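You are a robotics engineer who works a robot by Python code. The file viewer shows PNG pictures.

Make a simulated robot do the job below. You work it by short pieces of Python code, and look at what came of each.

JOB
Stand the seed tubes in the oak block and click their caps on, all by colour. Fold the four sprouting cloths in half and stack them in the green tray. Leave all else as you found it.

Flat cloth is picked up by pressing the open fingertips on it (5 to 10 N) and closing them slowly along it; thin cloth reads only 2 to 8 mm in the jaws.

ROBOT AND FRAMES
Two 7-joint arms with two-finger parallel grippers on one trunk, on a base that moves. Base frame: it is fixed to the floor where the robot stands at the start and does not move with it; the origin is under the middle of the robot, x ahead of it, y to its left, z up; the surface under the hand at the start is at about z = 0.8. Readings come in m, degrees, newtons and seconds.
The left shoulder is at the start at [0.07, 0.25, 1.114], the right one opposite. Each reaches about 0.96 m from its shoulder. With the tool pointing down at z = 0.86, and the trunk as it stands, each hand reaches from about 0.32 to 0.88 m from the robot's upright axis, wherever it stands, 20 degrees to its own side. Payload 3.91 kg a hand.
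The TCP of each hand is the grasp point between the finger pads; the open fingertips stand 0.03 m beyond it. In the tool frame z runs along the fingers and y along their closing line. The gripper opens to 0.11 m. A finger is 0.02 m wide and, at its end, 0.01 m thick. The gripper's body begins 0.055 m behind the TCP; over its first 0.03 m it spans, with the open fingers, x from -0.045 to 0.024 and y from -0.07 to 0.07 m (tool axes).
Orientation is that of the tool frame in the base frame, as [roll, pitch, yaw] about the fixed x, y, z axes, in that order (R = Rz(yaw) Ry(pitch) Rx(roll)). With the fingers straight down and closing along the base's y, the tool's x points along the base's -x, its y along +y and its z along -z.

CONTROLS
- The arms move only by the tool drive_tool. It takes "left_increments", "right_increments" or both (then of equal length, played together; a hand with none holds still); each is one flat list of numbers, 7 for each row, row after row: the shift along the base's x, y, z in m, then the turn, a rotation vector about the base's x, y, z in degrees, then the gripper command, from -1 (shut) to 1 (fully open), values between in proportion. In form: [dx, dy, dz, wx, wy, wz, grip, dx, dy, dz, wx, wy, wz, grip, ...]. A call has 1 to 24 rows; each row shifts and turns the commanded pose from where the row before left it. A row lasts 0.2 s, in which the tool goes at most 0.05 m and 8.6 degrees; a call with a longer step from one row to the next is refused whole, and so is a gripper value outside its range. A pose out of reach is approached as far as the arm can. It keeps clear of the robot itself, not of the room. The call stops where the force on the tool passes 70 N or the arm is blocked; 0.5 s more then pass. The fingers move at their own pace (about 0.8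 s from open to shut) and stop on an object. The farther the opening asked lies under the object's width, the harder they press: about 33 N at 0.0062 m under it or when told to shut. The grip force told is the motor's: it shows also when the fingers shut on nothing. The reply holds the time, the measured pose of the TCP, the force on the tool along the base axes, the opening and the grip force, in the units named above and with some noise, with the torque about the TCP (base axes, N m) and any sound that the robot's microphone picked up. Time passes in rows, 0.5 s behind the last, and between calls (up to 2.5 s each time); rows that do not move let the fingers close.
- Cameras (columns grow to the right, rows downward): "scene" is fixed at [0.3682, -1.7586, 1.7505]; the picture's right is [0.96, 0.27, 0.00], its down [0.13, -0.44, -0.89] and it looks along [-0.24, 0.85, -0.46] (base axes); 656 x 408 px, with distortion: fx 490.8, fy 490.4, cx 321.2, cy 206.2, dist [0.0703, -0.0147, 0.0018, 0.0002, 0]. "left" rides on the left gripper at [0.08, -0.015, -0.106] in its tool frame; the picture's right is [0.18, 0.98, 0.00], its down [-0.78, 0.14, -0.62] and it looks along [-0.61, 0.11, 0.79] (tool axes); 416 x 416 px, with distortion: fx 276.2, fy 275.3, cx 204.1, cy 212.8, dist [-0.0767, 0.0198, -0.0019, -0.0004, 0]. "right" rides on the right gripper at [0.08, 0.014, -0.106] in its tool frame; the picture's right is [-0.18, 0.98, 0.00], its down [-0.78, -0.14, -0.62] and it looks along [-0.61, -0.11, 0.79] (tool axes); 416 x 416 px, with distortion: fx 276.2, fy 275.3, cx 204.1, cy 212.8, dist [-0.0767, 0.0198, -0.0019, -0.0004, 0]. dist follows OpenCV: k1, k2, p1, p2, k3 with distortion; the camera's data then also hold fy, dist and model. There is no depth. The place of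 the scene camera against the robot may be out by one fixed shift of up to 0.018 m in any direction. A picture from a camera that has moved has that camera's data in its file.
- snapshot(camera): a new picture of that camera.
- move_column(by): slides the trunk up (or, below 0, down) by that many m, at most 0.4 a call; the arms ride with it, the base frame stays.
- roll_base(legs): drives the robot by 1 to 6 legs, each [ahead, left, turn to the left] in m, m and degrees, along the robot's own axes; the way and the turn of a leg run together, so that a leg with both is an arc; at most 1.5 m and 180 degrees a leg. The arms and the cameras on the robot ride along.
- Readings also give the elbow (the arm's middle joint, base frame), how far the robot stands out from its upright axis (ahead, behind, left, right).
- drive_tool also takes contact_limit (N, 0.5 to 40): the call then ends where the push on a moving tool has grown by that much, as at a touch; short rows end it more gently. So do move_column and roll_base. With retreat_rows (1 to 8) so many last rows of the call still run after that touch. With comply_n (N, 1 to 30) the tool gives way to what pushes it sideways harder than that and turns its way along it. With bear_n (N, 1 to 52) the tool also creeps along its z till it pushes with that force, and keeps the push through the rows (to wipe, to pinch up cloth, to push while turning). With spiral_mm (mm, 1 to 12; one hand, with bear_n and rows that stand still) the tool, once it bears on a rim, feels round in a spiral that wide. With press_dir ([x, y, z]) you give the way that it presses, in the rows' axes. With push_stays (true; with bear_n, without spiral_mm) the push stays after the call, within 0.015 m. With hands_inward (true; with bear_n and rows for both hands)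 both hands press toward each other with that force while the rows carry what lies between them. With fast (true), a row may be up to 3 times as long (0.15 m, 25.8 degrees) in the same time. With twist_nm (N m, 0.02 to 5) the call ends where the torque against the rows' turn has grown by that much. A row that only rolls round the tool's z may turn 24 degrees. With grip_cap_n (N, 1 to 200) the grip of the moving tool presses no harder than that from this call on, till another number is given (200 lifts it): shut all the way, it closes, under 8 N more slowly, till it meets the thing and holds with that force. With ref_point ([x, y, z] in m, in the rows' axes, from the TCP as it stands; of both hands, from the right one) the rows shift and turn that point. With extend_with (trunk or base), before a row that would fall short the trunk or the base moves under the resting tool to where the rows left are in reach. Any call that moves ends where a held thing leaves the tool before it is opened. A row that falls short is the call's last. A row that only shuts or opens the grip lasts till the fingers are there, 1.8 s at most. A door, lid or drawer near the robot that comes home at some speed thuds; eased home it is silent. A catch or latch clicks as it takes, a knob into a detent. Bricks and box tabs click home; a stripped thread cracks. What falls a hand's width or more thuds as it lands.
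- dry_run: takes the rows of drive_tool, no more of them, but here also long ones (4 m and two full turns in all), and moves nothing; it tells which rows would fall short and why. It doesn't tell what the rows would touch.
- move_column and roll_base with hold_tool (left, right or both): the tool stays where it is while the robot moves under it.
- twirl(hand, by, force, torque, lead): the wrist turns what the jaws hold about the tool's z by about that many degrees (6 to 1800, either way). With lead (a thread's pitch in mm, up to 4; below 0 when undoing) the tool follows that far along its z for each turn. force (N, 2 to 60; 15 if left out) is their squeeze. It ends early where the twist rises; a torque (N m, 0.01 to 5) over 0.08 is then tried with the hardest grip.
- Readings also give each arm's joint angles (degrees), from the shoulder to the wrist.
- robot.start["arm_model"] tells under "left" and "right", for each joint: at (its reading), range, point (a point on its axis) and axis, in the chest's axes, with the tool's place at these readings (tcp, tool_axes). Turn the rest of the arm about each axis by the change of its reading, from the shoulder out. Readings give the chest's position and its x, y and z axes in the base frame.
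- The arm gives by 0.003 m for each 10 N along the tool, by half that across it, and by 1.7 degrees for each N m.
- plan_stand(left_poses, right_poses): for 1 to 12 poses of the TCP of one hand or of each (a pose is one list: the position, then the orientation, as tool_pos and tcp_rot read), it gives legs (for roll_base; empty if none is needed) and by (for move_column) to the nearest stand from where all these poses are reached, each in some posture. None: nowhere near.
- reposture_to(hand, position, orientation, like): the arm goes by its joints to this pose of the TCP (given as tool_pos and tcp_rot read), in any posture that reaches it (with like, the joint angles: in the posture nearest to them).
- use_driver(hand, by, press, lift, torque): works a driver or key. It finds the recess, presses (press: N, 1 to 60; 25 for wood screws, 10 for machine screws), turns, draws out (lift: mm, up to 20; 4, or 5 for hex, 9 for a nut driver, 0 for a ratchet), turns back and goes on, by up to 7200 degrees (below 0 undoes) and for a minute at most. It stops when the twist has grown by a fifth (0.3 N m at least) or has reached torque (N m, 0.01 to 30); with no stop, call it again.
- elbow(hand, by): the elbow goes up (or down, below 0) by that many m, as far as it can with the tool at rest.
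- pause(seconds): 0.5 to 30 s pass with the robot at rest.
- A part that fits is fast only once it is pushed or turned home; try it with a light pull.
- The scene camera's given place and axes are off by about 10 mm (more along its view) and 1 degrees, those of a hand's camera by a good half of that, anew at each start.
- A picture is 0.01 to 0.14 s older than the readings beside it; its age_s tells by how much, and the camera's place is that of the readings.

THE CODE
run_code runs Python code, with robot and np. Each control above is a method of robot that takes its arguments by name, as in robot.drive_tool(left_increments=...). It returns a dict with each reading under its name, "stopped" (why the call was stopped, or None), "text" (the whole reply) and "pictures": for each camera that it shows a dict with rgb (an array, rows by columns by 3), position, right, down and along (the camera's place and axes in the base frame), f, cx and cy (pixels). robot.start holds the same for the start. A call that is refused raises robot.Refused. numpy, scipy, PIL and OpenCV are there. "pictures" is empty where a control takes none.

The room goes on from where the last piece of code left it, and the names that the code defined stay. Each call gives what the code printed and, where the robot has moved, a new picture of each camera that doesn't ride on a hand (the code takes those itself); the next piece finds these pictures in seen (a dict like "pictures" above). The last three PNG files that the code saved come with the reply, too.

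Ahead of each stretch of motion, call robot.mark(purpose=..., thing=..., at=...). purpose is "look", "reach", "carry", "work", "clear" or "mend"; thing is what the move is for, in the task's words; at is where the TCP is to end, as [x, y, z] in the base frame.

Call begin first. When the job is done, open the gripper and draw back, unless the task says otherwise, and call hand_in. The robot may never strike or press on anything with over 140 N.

Request:
begin()

```text
The code runs in /workdir/runs/start0.
time_s: 0.0
left_tool_pos: [0.5914, 0.0307, 1.0375]
left_tcp_rot: [-179.7, -0.5, -180.0]
left_force: [0.0, 0.0, 0.0]
left_torque: [0.0, 0.0, 0.0]
left_width: 0.11
left_finger_force: 0.1
left_joint angles: [98.5, 20.4, -84.4, 89.7, 98.4, -98.3, 70.3]
left_elbow: [0.4469, 0.3709, 1.172]
right_tool_pos: [0.3972, -0.4506, 1.0751]
right_tcp_rot: [179.7, -0.5, 179.8]
right_force: [0.0, 0.0, 0.0]
right_torque: [0.0, 0.0, 0.0]
right_width: 0.11
right_finger_force: 0.1
right_joint angles: [152.6, 85.3, -129.0, 121.7, -73.1, 107.6, -142.4]
right_elbow: [0.1031, -0.647, 1.1511]
trunk travel left (down, up): [-0.549, 0.391]
robot x, y, heading: [0.0002, 0.0014, 0.2]
stands out: [0.64, 0.29, 0.44, 0.72]
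chest position: [0.0035, -0.0016, 1.1133]
chest axes: [[1.0, 0.0, -0.0033], [0.0, 1.0, 0.0015], [0.0033, -0.0015, 1.0]]
at 0 s; pictures: scene
```

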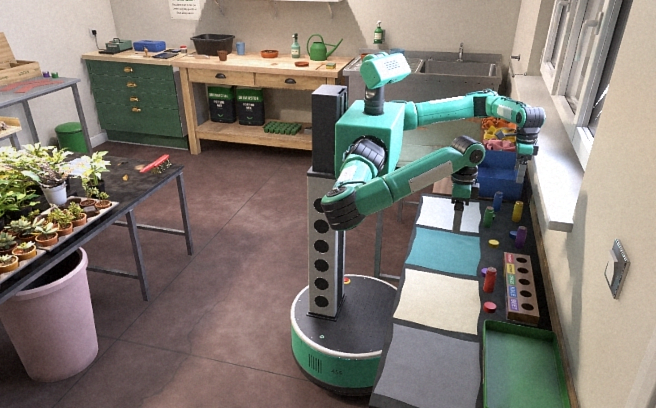

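```python
import cv2, json
from PIL import Image
print(robot.start.keys())
for k,v in robot.start.items():
    if k not in('pictures','text'): print(k, v)
def save(p,name,scale=1):
    im=Image.fromarray(p['rgb'])
    if scale!=1: im=im.resize((int(im.width*scale),int(im.height*scale)),Image.LANCZOS)
    im.save(name)
S={}
for c in ['scene','left','right']:
    r=robot.snapshot(camera=c)
    print(r.keys())
    p=r['pictures'][c]; S[c]=p
    print({k:v for k,v in p.items() if k!='rgb'})
save(S['left'],'l.png',2);save(S['right'],'r.png',2)
Image.fromarray(S['scene']['rgb'][100:408,340:620]).resize((280*4,308*4),Image.LANCZOS).save('s.png')
```

```text
dict_keys(['stopped', 'text', 'time_s', 'left_tool_pos', 'left_tcp_rot', 'left_force', 'left_torque', 'left_width', 'left_finger_force', 'left_joint angles', 'left_elbow', 'right_tool_pos', 'right_tcp_rot', 'right_force', 'right_torque', 'right_width', 'right_finger_force', 'right_joint angles', 'right_elbow', 'trunk travel left (down, up)', 'robot x, y, heading', 'stands out', 'chest position', 'chest axes', 'pictures', 'arm_model'])
stopped None
time_s 0.0
left_tool_pos [0.5914, 0.0307, 1.0375]
left_tcp_rot [-179.7, -0.5, -180.0]
left_force [0.0, 0.0, 0.0]
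left_torque [0.0, 0.0, 0.0]
left_width 0.11
left_finger_force 0.1
left_joint angles [98.5, 20.4, -84.4, 89.7, 98.4, -98.3, 70.3]
left_elbow [0.4469, 0.3709, 1.172]
right_tool_pos [0.3972, -0.4506, 1.0751]
right_tcp_rot [179.7, -0.5, 179.8]
right_force [0.0, 0.0, 0.0]
right_torque [0.0, 0.0, 0.0]
right_width 0.11
right_finger_force 0.1
right_joint angles [152.6, 85.3, -129.0, 121.7, -73.1, 107.6, -142.4]
right_elbow [0.1031, -0.647, 1.1511]
trunk travel left (down, up) [-0.549, 0.391]
robot x, y, heading [0.0002, 0.0014, 0.2]
stands out [0.64, 0.29, 0.44, 0.72]
chest position [0.0035, -0.0016, 1.1133]
chest axes [[1.0, 0.0, -0.0033], [0.0, 1.0, 0.0015], [0.0033, -0.0015, 1.0]]
arm_model {'left': {'at': [98.52, 20.43, -84.42, 89.75, 98.45, -98.31, 70.34], 'range': [[-66.0, 170.0], [-23.0, 147.0], [-147.0, 147.0], [2.0, 144.0], [-164.0, 164.0], [-115.0, 115.0], [-172.0, 172.0]], 'point': [[0.0663, 0.1761, 0.0003], [0.0663, 0.2517, 0.0002], [0.1774, 0.2936, 0.0171], [0.4434, 0.3727, 0.0598], [0.5012, 0.2696, 0.0804], [0.5849, 0.0354, 0.1184], [0.5848, 0.035, 0.0634]], 'axis': [[0.0, -1.0, 0.0015], [-0.1515, 0.0015, 0.9885], [-0.9263, -0.3492, -0.1415], [0.1844, -0.0927, -0.9785], [-0.3326, 0.9309, -0.1509], [-0.9419, -0.3358, 0.0044], [0.0021, 0.0075, 1.0]], 'slides': [False, False, False, False, False, False, False], 'tcp': [0.5845, 0.0339, -0.0716], 'tool_axes': [[-1.0, 0.0007, 0.002], [0.0007, 1.0, -0.0075], [-0.0021, -0.0075, -1.0]]}, 'right': {'at': [152.58, 85.3, -128.99, 121.69, -73.14, 107.58, -142.4], 'range': [[-66.0, 170.0], [-23.0, 147.0], [-147.0, 147.0], [2.0, 144.0], [-164.0, 164.0], [-115.0, 115.0], [-172.0, 172.0]], 'point': [[0.0663, -0.1727, 0.0008], [0.0663, -0.2483, 0.0009], [0.0708, -0.3679, 0.0099], [0.0995, -0.6456, 0.0387], [0.1995, -0.5934, 0.0799],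 [0.3902, -0.448, 0.1559], [0.3901, -0.4478, 0.1009]], 'axis': [[0.0, -1.0, 0.0015], [0.8892, -0.0007, -0.4575], [0.0375, -0.9965, 0.0744], [-0.4043, 0.0529, 0.9131], [0.7579, 0.5782, 0.302], [-0.6073, 0.7945, 0.0028], [-0.0017, 0.0021, -1.0]], 'slides': [False, False, False, False, False, False, False], 'tcp': [0.3899, -0.4476, -0.0341], 'tool_axes': [[-1.0, 0.0037, 0.0017], [0.0037, 1.0, 0.0021], [-0.0017, 0.0021, -1.0]]}}
dict_keys(['stopped', 'text', 'taken', 'pictures'])
{'position': array([ 0.3682, -1.7586,  1.7505]), 'right': array([0.9618, 0.2739, 0.    ]), 'down': array([ 0.1266, -0.4445, -0.8868]), 'along': array([-0.2429,  0.8529, -0.4622]), 'f': 490.8, 'cx': 321.2, 'cy': 206.2, 'fy': 490.4, 'dist': array([ 0.0703, -0.0147,  0.0018,  0.0002,  0.    ]), 'model': 'radial', 'age_s': 0.055}
dict_keys(['stopped', 'text', 'taken', 'pictures'])
{'position': array([0.513 , 0.0163, 1.1445]), 'right': array([-0.1775,  0.9841, -0.0028]), 'down': array([0.7802, 0.1425, 0.609 ]), 'along': array([ 0.5997,  0.1059, -0.7932]), 'f': 276.2, 'cx': 204.1, 'cy': 212.8, 'fy': 275.3, 'dist': array([-0.0767,  0.0198, -0.0019, -0.0004,  0.    ]), 'model': 'radial', 'age_s': 0.024}
dict_keys(['stopped', 'text', 'taken', 'pictures'])
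{'position': array([ 0.3183, -0.4365,  1.1812]), 'right': array([0.1818, 0.9833, 0.0042]), 'down': array([ 0.7796, -0.1467,  0.6089]), 'along': array([ 0.5994, -0.1075, -0.7933]), 'f': 276.2, 'cx': 204.1, 'cy': 212.8, 'fy': 275.3, 'dist': array([-0.0767,  0.0198, -0.0019, -0.0004,  0.    ]), 'model': 'radial', 'age_s': 0.038}
at 0 s; pictures: l.png, r.png, s.png
```

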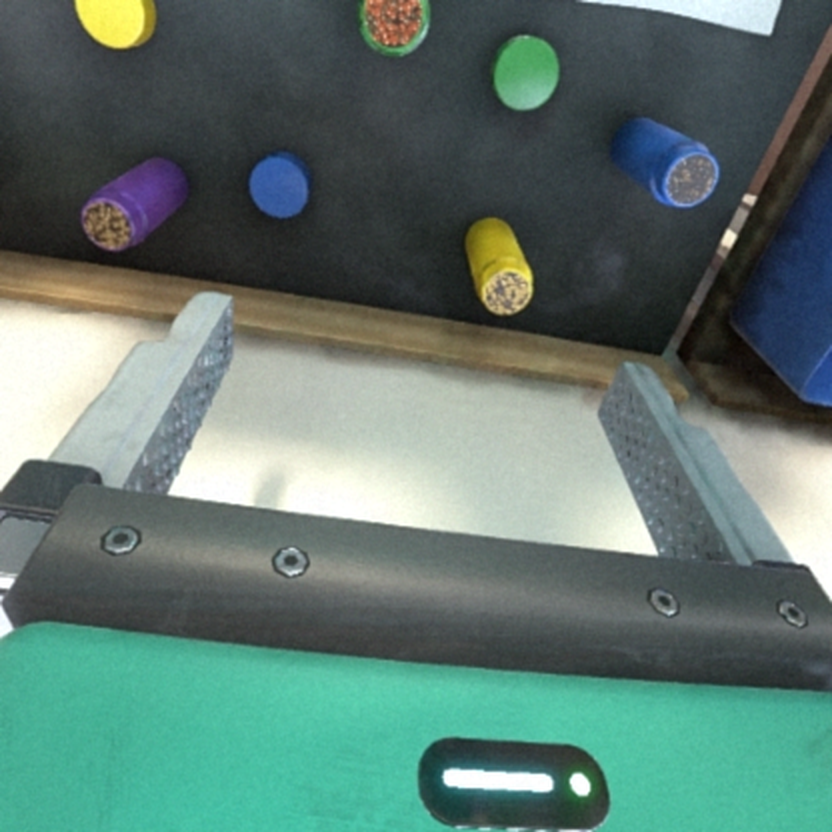

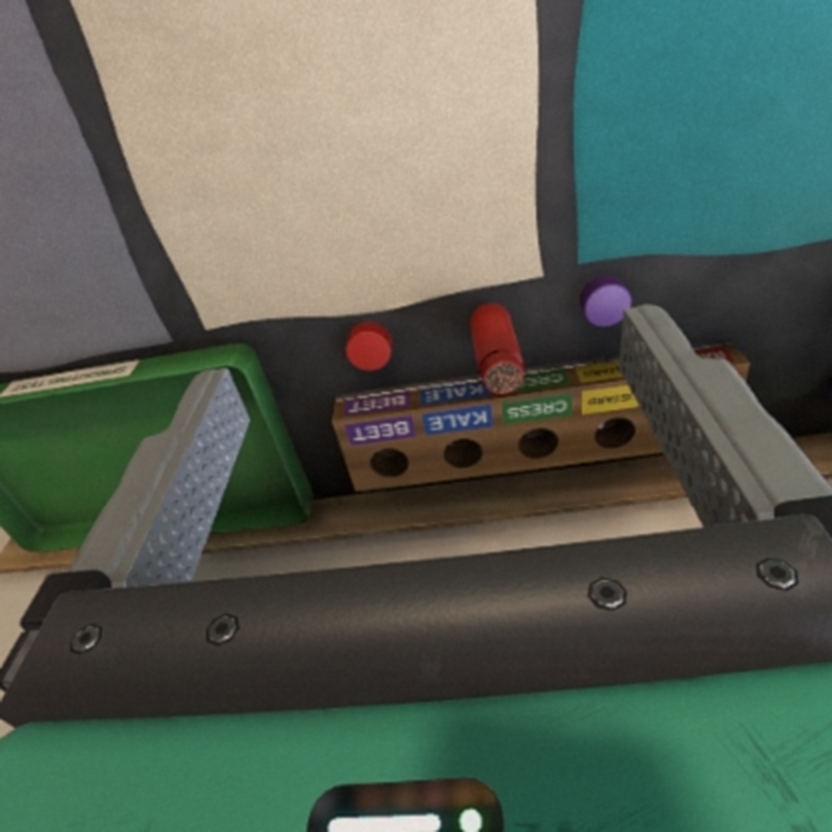

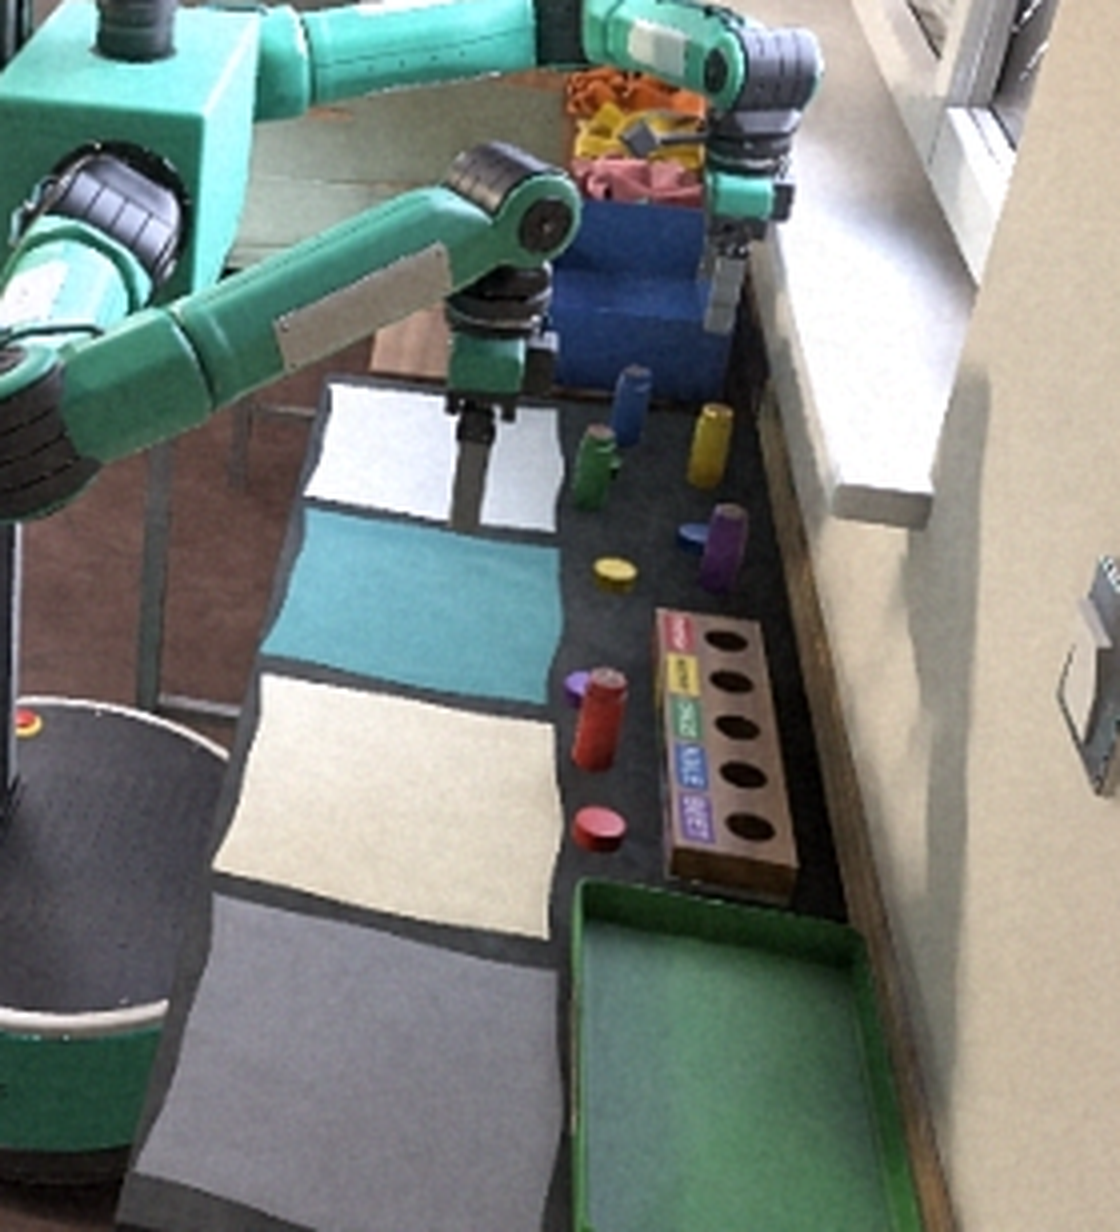

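```python
from scipy.spatial.transform import Rotation as Rot
np.set_printoptions(precision=4,suppress=True,linewidth=160)
def Kof(p): return np.array([[p['f'],0,p['cx']],[0,p['fy'],p['cy']],[0,0,1.]])
def Rof(p): return np.array([p['right'],p['down'],p['along']],float).T
def ray(p,uv):
    uv=np.array(uv,float).reshape(-1,1,2)
    n=cv2.undistortPoints(uv,Kof(p),np.array(p['dist'],float)).reshape(-1,2)
    d=np.c_[n,np.ones(len(n))]@Rof(p).T
    return d/np.linalg.norm(d,axis=1,keepdims=True)
def onz(p,uv,z):
    d=ray(p,uv);o=np.array(p['position'])
    t=(z-o[2])/d[:,2]
    r=o+d*t[:,None]
    return r[0] if len(r)==1 else r
def proj(p,X):
    X=np.array(X,float).reshape(-1,3)
    Xc=(X-p['position'])@Rof(p)
    uv,_=cv2.projectPoints(Xc,np.zeros(3),np.zeros(3),Kof(p),np.array(p['dist'],float))
    uv=uv.reshape(-1,2)
    return uv[0] if len(uv)==1 else uv
def tri(obs):
    A=np.zeros((3,3));b=np.zeros(3)
    for p,uv in obs:
        d=ray(p,uv)[0];M=np.eye(3)-np.outer(d,d);A+=M;b+=M@p['position']
    X=np.linalg.solve(A,b)
    return X,[np.round(proj(p,X)-np.array(uv),1) for p,uv in obs]
def snap(c,n=4):
    ps=[robot.snapshot(camera=c)['pictures'][c] for i in range(n)]
    p=dict(ps[-1]); p['rgb']=np.mean([q['rgb'].astype(float) for q in ps],0).round().astype(np.uint8)
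    p['position']=np.mean([q['position'] for q in ps],0)
    return p
from PIL import ImageDraw
def crop(p,box,scale,name,grid=20,pts=None,gain=1.0):
    x0,y0,x1,y1=box
    a=p['rgb']
    if gain!=1.0: a=(255*(a/255.)**(1/gain)).astype(np.uint8)
    im=Image.fromarray(a[y0:y1,x0:x1]).resize(((x1-x0)*scale,(y1-y0)*scale),Image.BICUBIC)
    d=ImageDraw.Draw(im)
    if grid:
        for x in range(-(-x0//grid)*grid,x1,grid):
            X=(x-x0+.5)*scale; d.line([(X,0),(X,8)],fill=(255,255,0)); d.text((X+2,8),str(x),fill=(255,255,0))
            for y in range(-(-y0//grid)*grid,y1,grid):
                Y=(y-y0+.5)*scale; d.line([(X-2,Y),(X+2,Y)],fill=(255,255,0)); d.line([(X,Y-2),(X,Y+2)],fill=(255,255,0))
        for y in range(-(-y0//grid)*grid,y1,grid):
            Y=(y-y0+.5)*scale; d.line([(0,Y),(8,Y)],fill=(255,255,0)); d.text((10,Y-5),str(y),fill=(255,255,0))
    if pts is not None:
        for u,v in np.array(pts).reshape(-1,2):
            X=(u-x0+.5)*scale;Y=(v-y0+.5)*scale
            d.ellipse([X-1.5,Y-1.5,X+1.5,Y+1.5],fill=(255,0,255))
    im.save(name); return im
for c in ['scene','left','right']: S[c]=snap(c,8)
crop(S['scene'],(460,180,560,330),8,'s.png',10,gain=1.3)
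crop(S['left'],(0,0,416,220),3,'l.png',20)
crop(S['right'],(140,120,400,280),5,'r.png',20,gain=1.3)
```

```text
at 0 s; pictures: s.png, l.png, r.png
```

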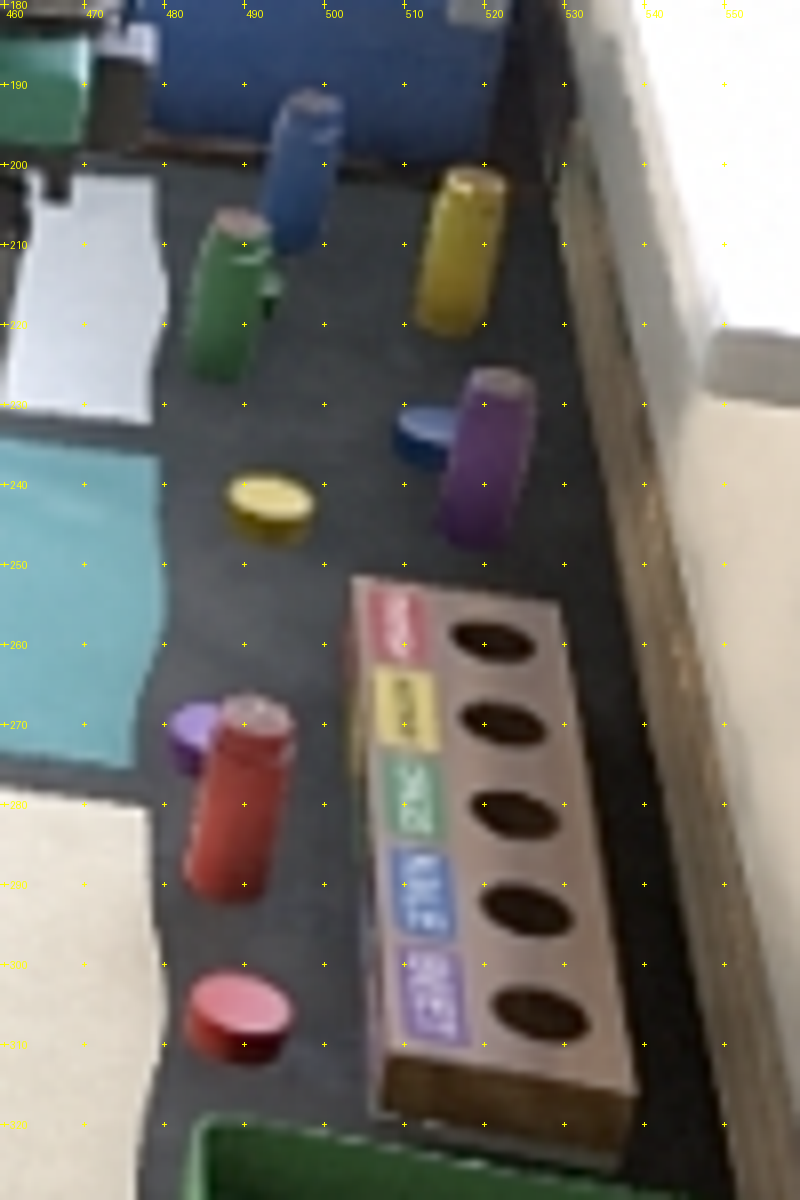

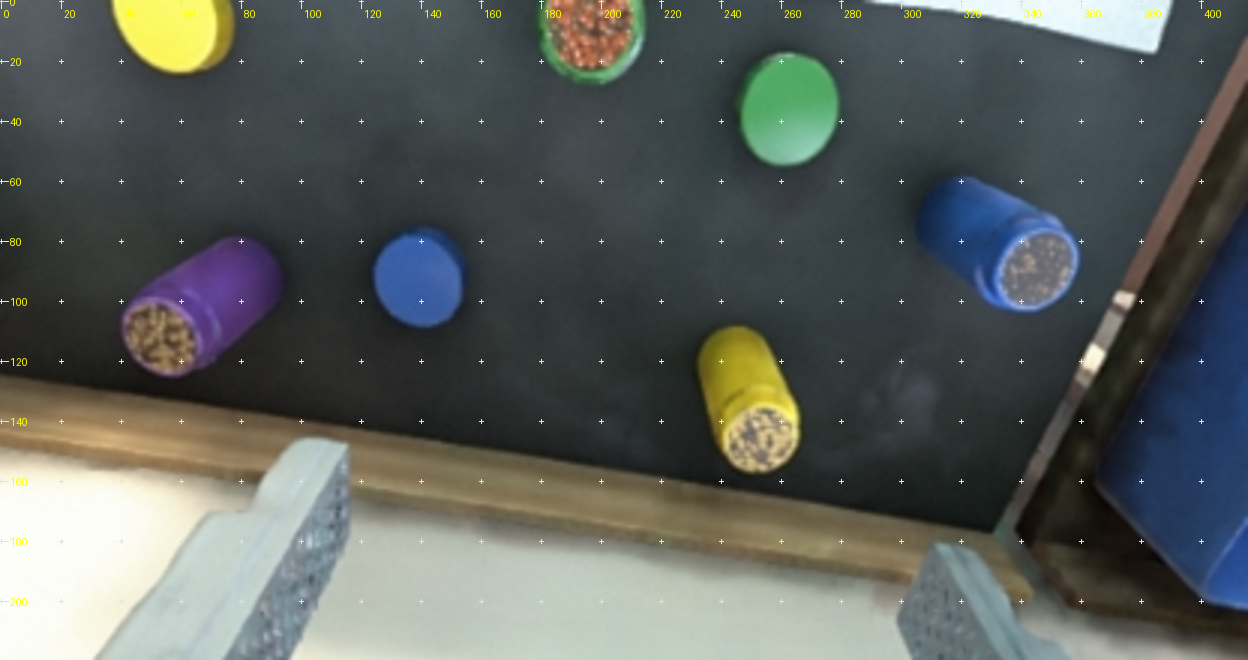

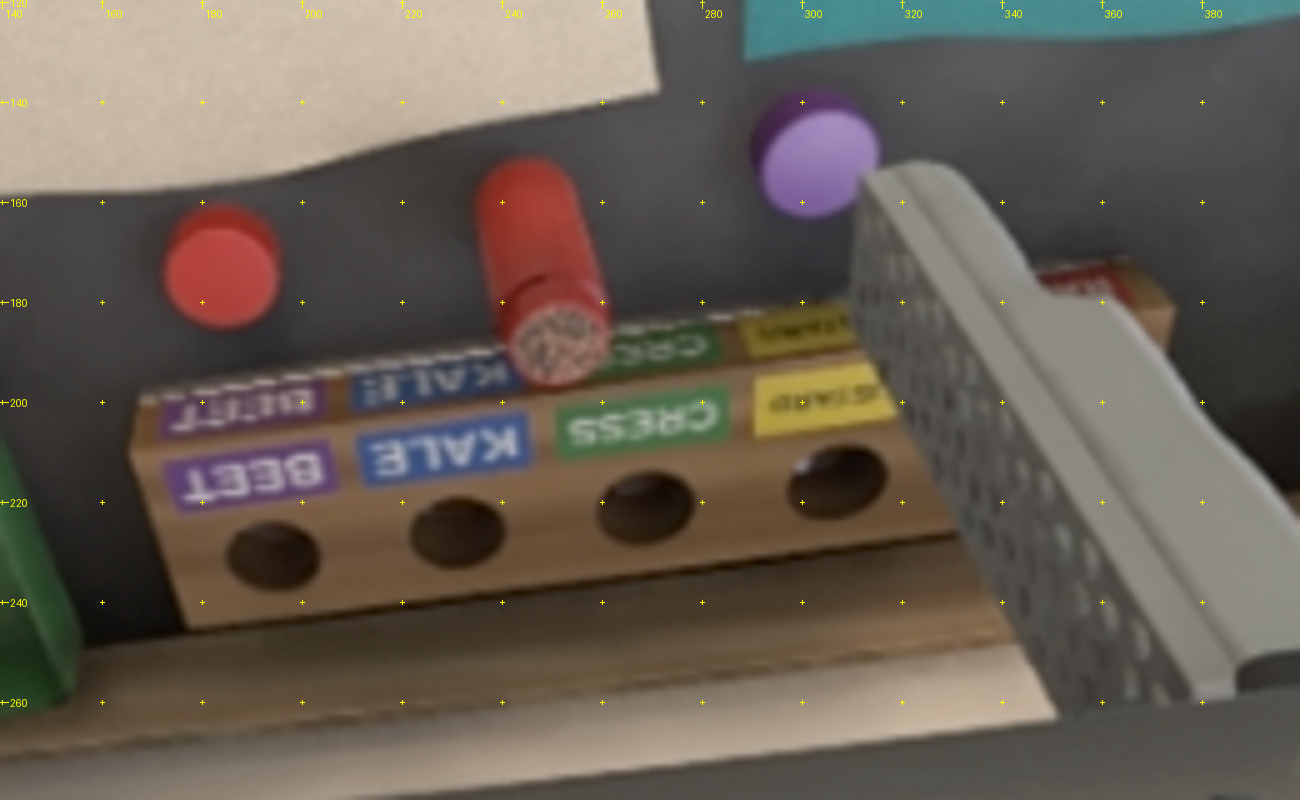

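```python
sc,L0,R0=S['scene'],S['left'],S['right']
def px(X,Y,box,s): return (box[0]+X/s-.5, box[1]+Y/s-.5)
bs=(460,180);bl=(0,0);br=(140,120)
s_=lambda X,Y:px(X,Y,bs,8); l_=lambda X,Y:px(X,Y,bl,3); r_=lambda X,Y:px(X,Y,br,5)
pairsL={'blue_top':(s_(316,101),l_(1037,269)),'yel_top':(s_(476,180),l_(761,437)),'pur_top':(s_(501,381),l_(160,337)),'grn_top':(s_(241,220),l_(592,25)),
'yel_cap':(s_(271,497),l_(165,15)),'blue_cap':(s_(437,424),l_(418,281))}
pairsR={'red_top':(s_(257,715),r_(559,345)),'red_cap':(s_(241,1002),r_(222,277)),'pur_cap':(s_(212,727),r_(821,163)),
'h_pur':(s_(540,1014),r_(273,556)),'h_blue':(s_(526,910),r_(458,533)),'h_grn':(s_(514,815),r_(646,508)),'h_yel':(s_(503,724),r_(837,482)),
'blk_c1':(s_(384,1051),r_(131,455)),'blk_c2':(s_(637,1094),r_(188,630)),'cl_teal':(s_(133,767),r_(745,60)),'cl_cream':(s_(150,808),r_(660,92))}
for k,(a,b) in pairsL.items(): print(k,*tri([(sc,a),(L0,b)]))
for k,(a,b) in pairsR.items(): print(k,*tri([(sc,a),(R0,b)]))
crop(sc,(360,185,580,408),5,'s.png',20,gain=1.2)
crop(R0,(0,0,416,300),3,'r.png',20,gain=1.2)
```

```text
blue_top [0.556  0.1514 0.8845] [array([-2.1, -0.1]), array([-3.9,  8.9])]
yel_top [0.6271 0.0868 0.8791] [array([-2.2,  0.5]), array([-1.2,  7.8])]
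pur_top [ 0.6256 -0.1151  0.8796] [array([-2.1,  0.4]), array([0. , 7.2])]
grn_top [0.52   0.0094 0.8841] [array([-1.8, -0.3]), array([-2. ,  9.4])]
yel_cap [ 0.5401 -0.1306  0.8166] [array([-2. , -0.2]), array([0.1, 7.8])]
blue_cap [ 0.6132 -0.0439  0.8159] [array([-2.2,  0.2]), array([-0.6,  6.9])]
red_top [ 0.523  -0.409   0.8783] [array([-1. ,  0.5]), array([1. , 2.3])]
red_cap [ 0.5236 -0.5027  0.8134] [array([-1.4,  0.5]), array([1. , 2.6])]
pur_cap [ 0.5169 -0.3224  0.8135] [array([-1. ,  0.4]), array([0.8, 2.1])]
h_pur [ 0.6217 -0.5064  0.8327] [array([-1.5,  0.8]), array([1.1, 2.5])]
h_blue [ 0.6224 -0.4437  0.8329] [array([-1.2,  0.8]), array([1. , 2.3])]
h_grn [ 0.6233 -0.3813  0.8324] [array([-1.1,  0.7]), array([1. , 2.1])]
h_yel [ 0.6239 -0.3185  0.8326] [array([-1. ,  0.8]), array([1.1, 2.1])]
blk_c1 [ 0.5691 -0.5422  0.8331] [array([-1. ,  0.4]), array([0.7, 1.7])]
blk_c2 [ 0.6499 -0.5429  0.8329] [array([-1.5,  0.8]), array([1. , 2.3])]
cl_teal [ 0.4875 -0.3413  0.8007] [array([-1.1,  0.4]), array([0.8, 2.5])]
cl_cream [ 0.4941 -0.3656  0.7987] [array([-1.2,  0.4]), array([0.9, 2.6])]
at 0 s; pictures: s.png, r.png
```

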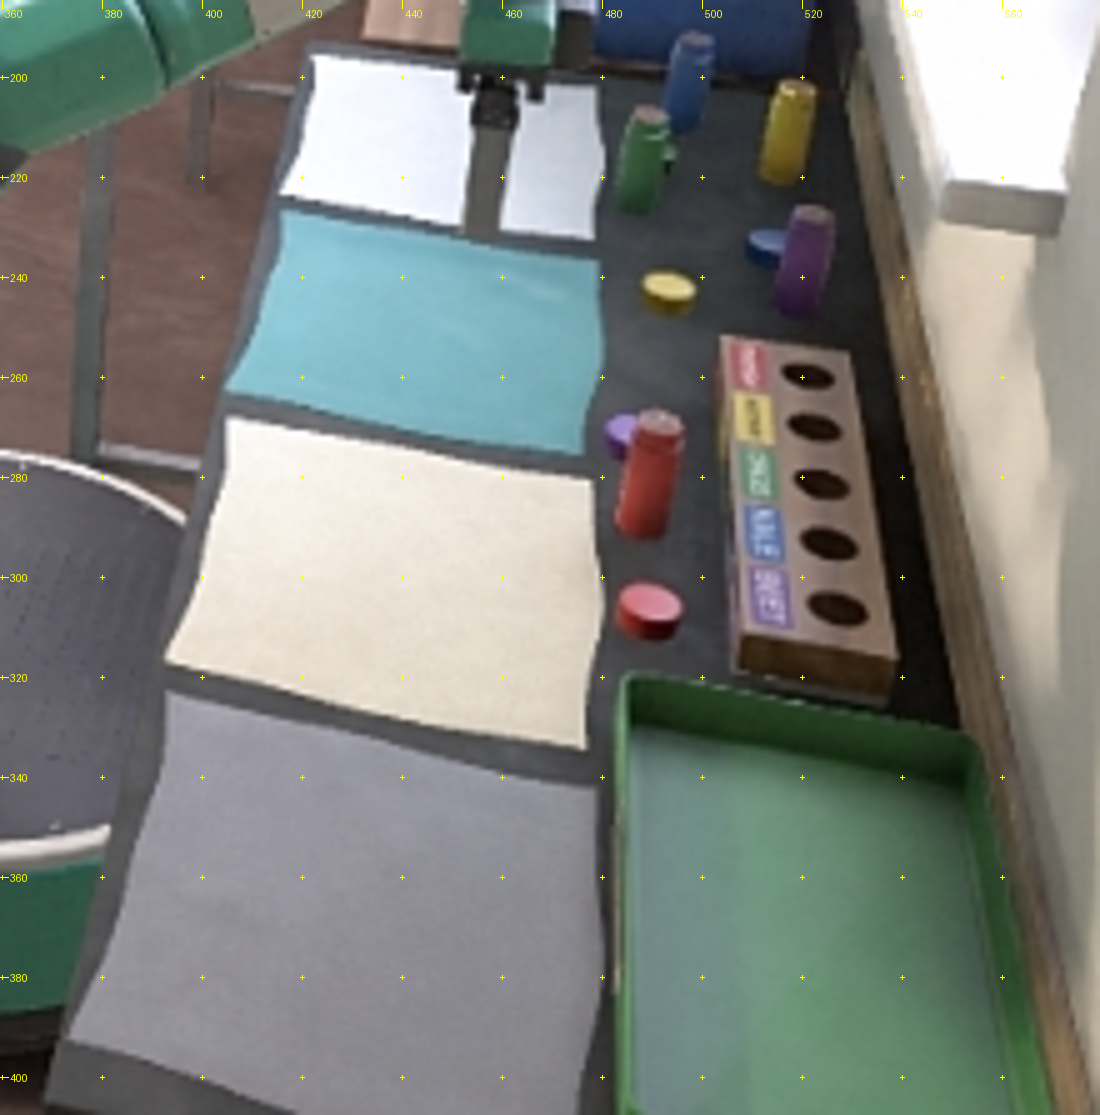

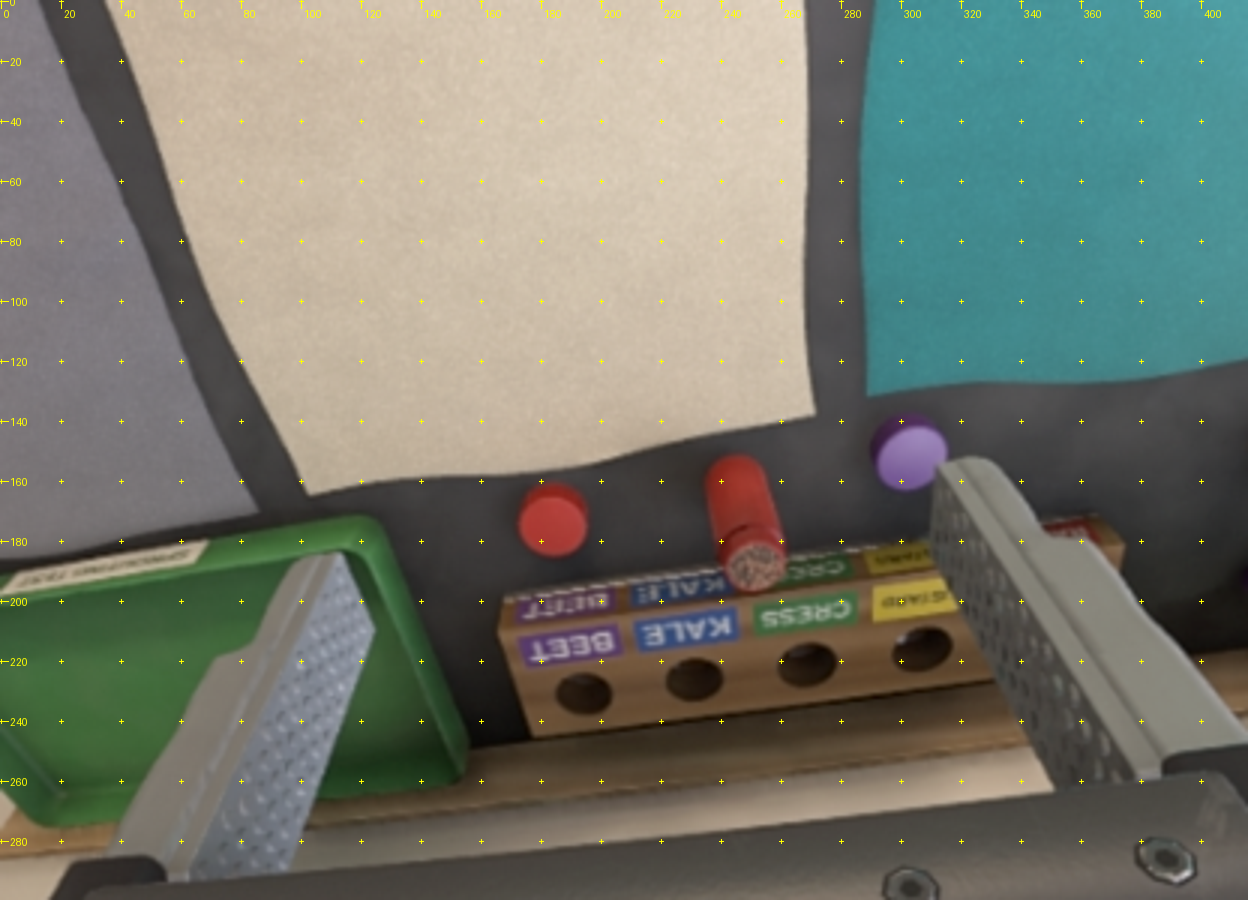

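```python
s2=lambda X,Y:px(X,Y,(360,185),5); r2=lambda X,Y:px(X,Y,(0,0),3)
for n,c in {'white':[(313,55),(597,85),(595,240),(280,194)],'teal':[(281,211),(598,261),(583,455),(225,389)],'cream':[(226,417),(592,480),(585,749),(165,660)],'grey':[(168,690),(597,790),(578,1114),(68,1038)]}.items():
    print(n,onz(sc,[s2(*a) for a in c],0.8))
print('tray rim',tri([(sc,s2(622,676)),(R0,r2(378,522))]),tri([(sc,s2(978,738)),(R0,r2(464,778))]))
print('sill', [onz(sc,[s2(945,180),s2(1068,188)],z) for z in (1.0,1.05,1.1)])
def topview(p,z,x0,x1,y0,y1,res=0.001):
    xs=np.arange(x1,x0,-res); ys=np.arange(y1,y0,-res)
    Y,X=np.meshgrid(ys,xs)
    P=np.c_[X.ravel(),Y.ravel(),np.full(X.size,z)]
    Xc=(P-p['position'])@Rof(p)
    x=Xc[:,0]/Xc[:,2];y=Xc[:,1]/Xc[:,2];r2_=x*x+y*y
    k1,k2,p1,p2,k3=p['dist'];f=1+k1*r2_+k2*r2_**2
    u=p['f']*(x*f+2*p1*x*y+p2*(r2_+2*x*x))+p['cx'];v=p['fy']*(y*f+p1*(r2_+2*y*y)+2*p2*x*y)+p['cy']
    bad=(Xc[:,2]<0.01)|(r2_>2.5);u[bad]=-10
    im=cv2.remap(p['rgb'],u.reshape(X.shape).astype(np.float32),v.reshape(X.shape).astype(np.float32),cv2.INTER_CUBIC)
    return im
def topimg(p,z,x0,x1,y0,y1,res,name,g=0.05):
    im=Image.fromarray(topview(p,z,x0,x1,y0,y1,res));d=ImageDraw.Draw(im)
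    for x in np.arange(np.ceil(x0/g)*g,x1,g):
        V=(x1-x)/res; d.text((2,V-5),'%.2f'%x,fill=(255,255,0))
        for y in np.arange(np.ceil(y0/g)*g,y1,g):
            U=(y1-y)/res; d.line([(U-3,V),(U+3,V)],fill=(255,0,255)); d.line([(U,V-3),(U,V+3)],fill=(255,0,255))
    for y in np.arange(np.ceil(y0/g)*g,y1,g):
        U=(y1-y)/res; d.text((U-12,2),'%.2f'%y,fill=(255,255,0))
    if name: im.save(name)
    return im
topimg(sc,0.8,0.15,0.8,-1.0,0.35,0.001,'s.png')
topimg(R0,0.8,0.15,0.8,-1.0,0.0,0.001,'r.png')
crop(sc,(440,0,656,408),3,'s2.png',20)
```

```text
white [[ 0.264   0.2134  0.8   ]
 [ 0.4996  0.2208  0.8   ]
 [ 0.4984 -0.048   0.8   ]
 [ 0.2636 -0.0427  0.8   ]]
teal [[ 0.2673 -0.0694  0.8   ]
 [ 0.5006 -0.0793  0.8   ]
 [ 0.491  -0.3377  0.8   ]
 [ 0.2572 -0.3266  0.8   ]]
cream [[ 0.2621 -0.3599  0.8   ]
 [ 0.4966 -0.3645  0.8   ]
 [ 0.4925 -0.6249  0.8   ]
 [ 0.2593 -0.6171  0.8   ]]
grey [[ 0.2647 -0.6424  0.8   ]
 [ 0.4987 -0.6562  0.8   ]
 [ 0.489  -0.8781  0.8   ]
 [ 0.2545 -0.9028  0.8   ]]
tray rim (array([ 0.5033, -0.5867,  0.8209]), [array([-2.3,  0.5]), array([1.8, 4. ])]) (array([ 0.683 , -0.5951,  0.8282]), [array([-2.2,  1.2]), array([1.4, 3.1])])
sill [array([[ 0.6758, -0.2721,  1.    ],
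       [ 0.7453, -0.2622,  1.    ]]), array([[ 0.6554, -0.3711,  1.05  ],
       [ 0.7202, -0.3619,  1.05  ]]), array([[ 0.6349, -0.4701,  1.1   ],
       [ 0.6951, -0.4616,  1.1   ]])]
at 0 s; pictures: s.png, r.png, s2.png
```

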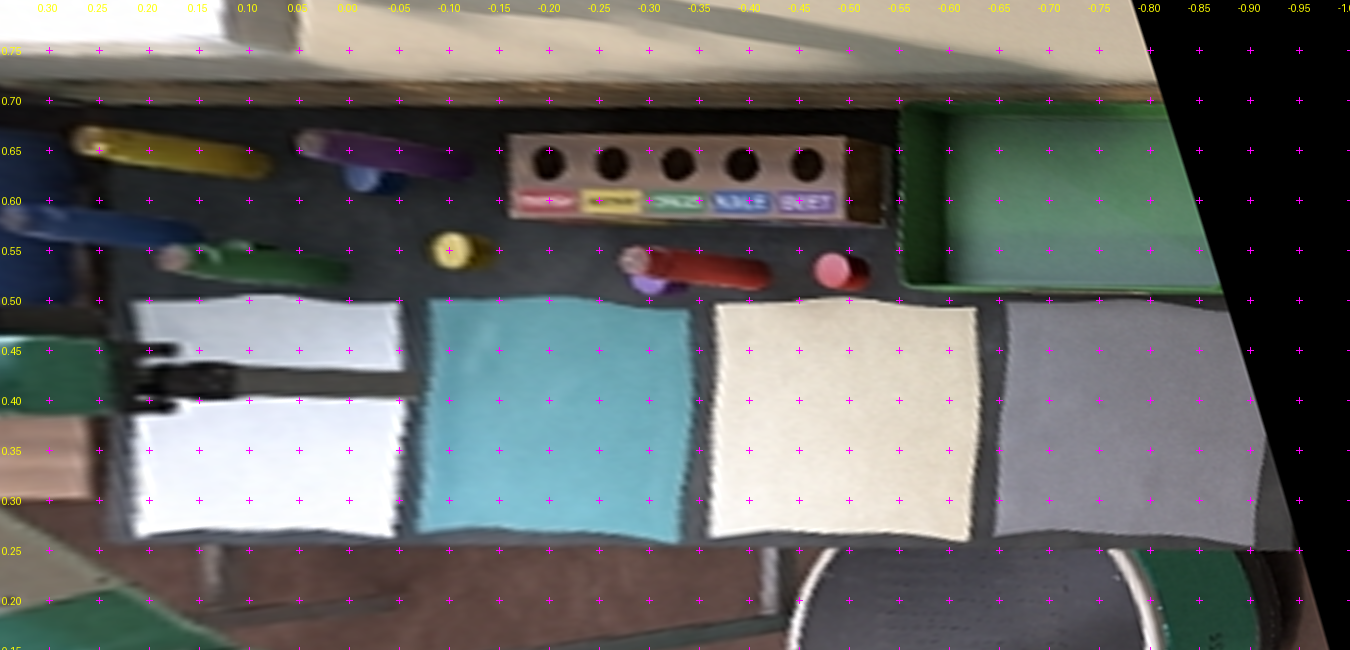

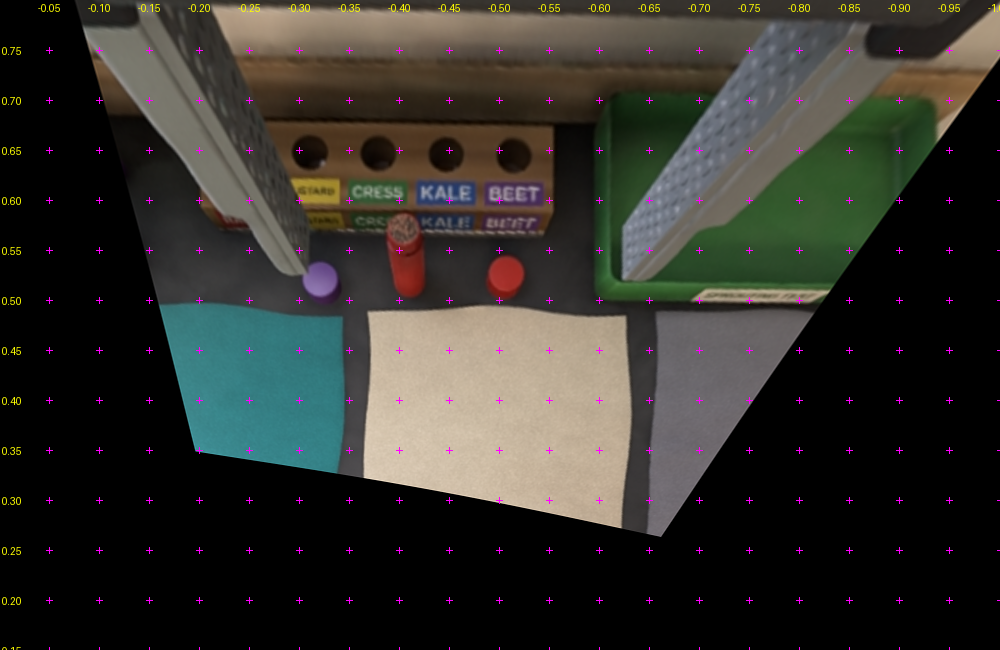

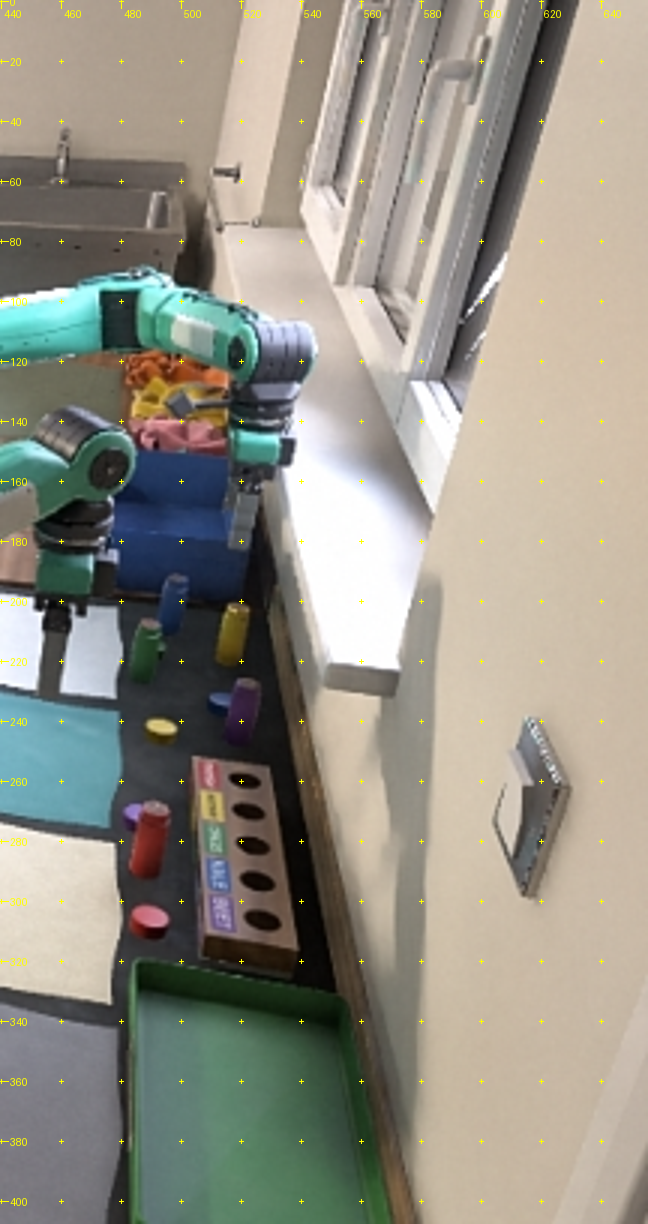

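```python
crop(L0,(0,100,416,416),3,'l.png',20,gain=0.6)
crop(sc,(480,40,620,260),6,'s.png',10,gain=0.7)
crop(sc,(0,0,656,408),2,'s2.png',40,gain=1.2)
for uv in [(0,300),(5,310),(410,290),(410,250),(200,265),(60,240)]:
    print(uv,[onz(L0,uv,z) for z in (0.98,1.05)])
```

```text
(0, 300) [array([ 0.7918, -0.1537,  0.98  ]), array([ 0.6732, -0.0814,  1.05  ])]
(5, 310) [array([ 0.8109, -0.1537,  0.98  ]), array([ 0.6841, -0.0813,  1.05  ])]
(410, 290) [array([0.6977, 0.2613, 0.98  ]), array([0.6191, 0.1571, 1.05  ])]
(410, 250) [array([0.6459, 0.2233, 0.98  ]), array([0.5893, 0.1352, 1.05  ])]
(200, 265) [array([0.6954, 0.0451, 0.98  ]), array([0.6178, 0.0328, 1.05  ])]
(60, 240) [array([ 0.6873, -0.0747,  0.98  ]), array([ 0.6131, -0.036 ,  1.05  ])]
at 0 s; pictures: l.png, s.png, s2.png
```

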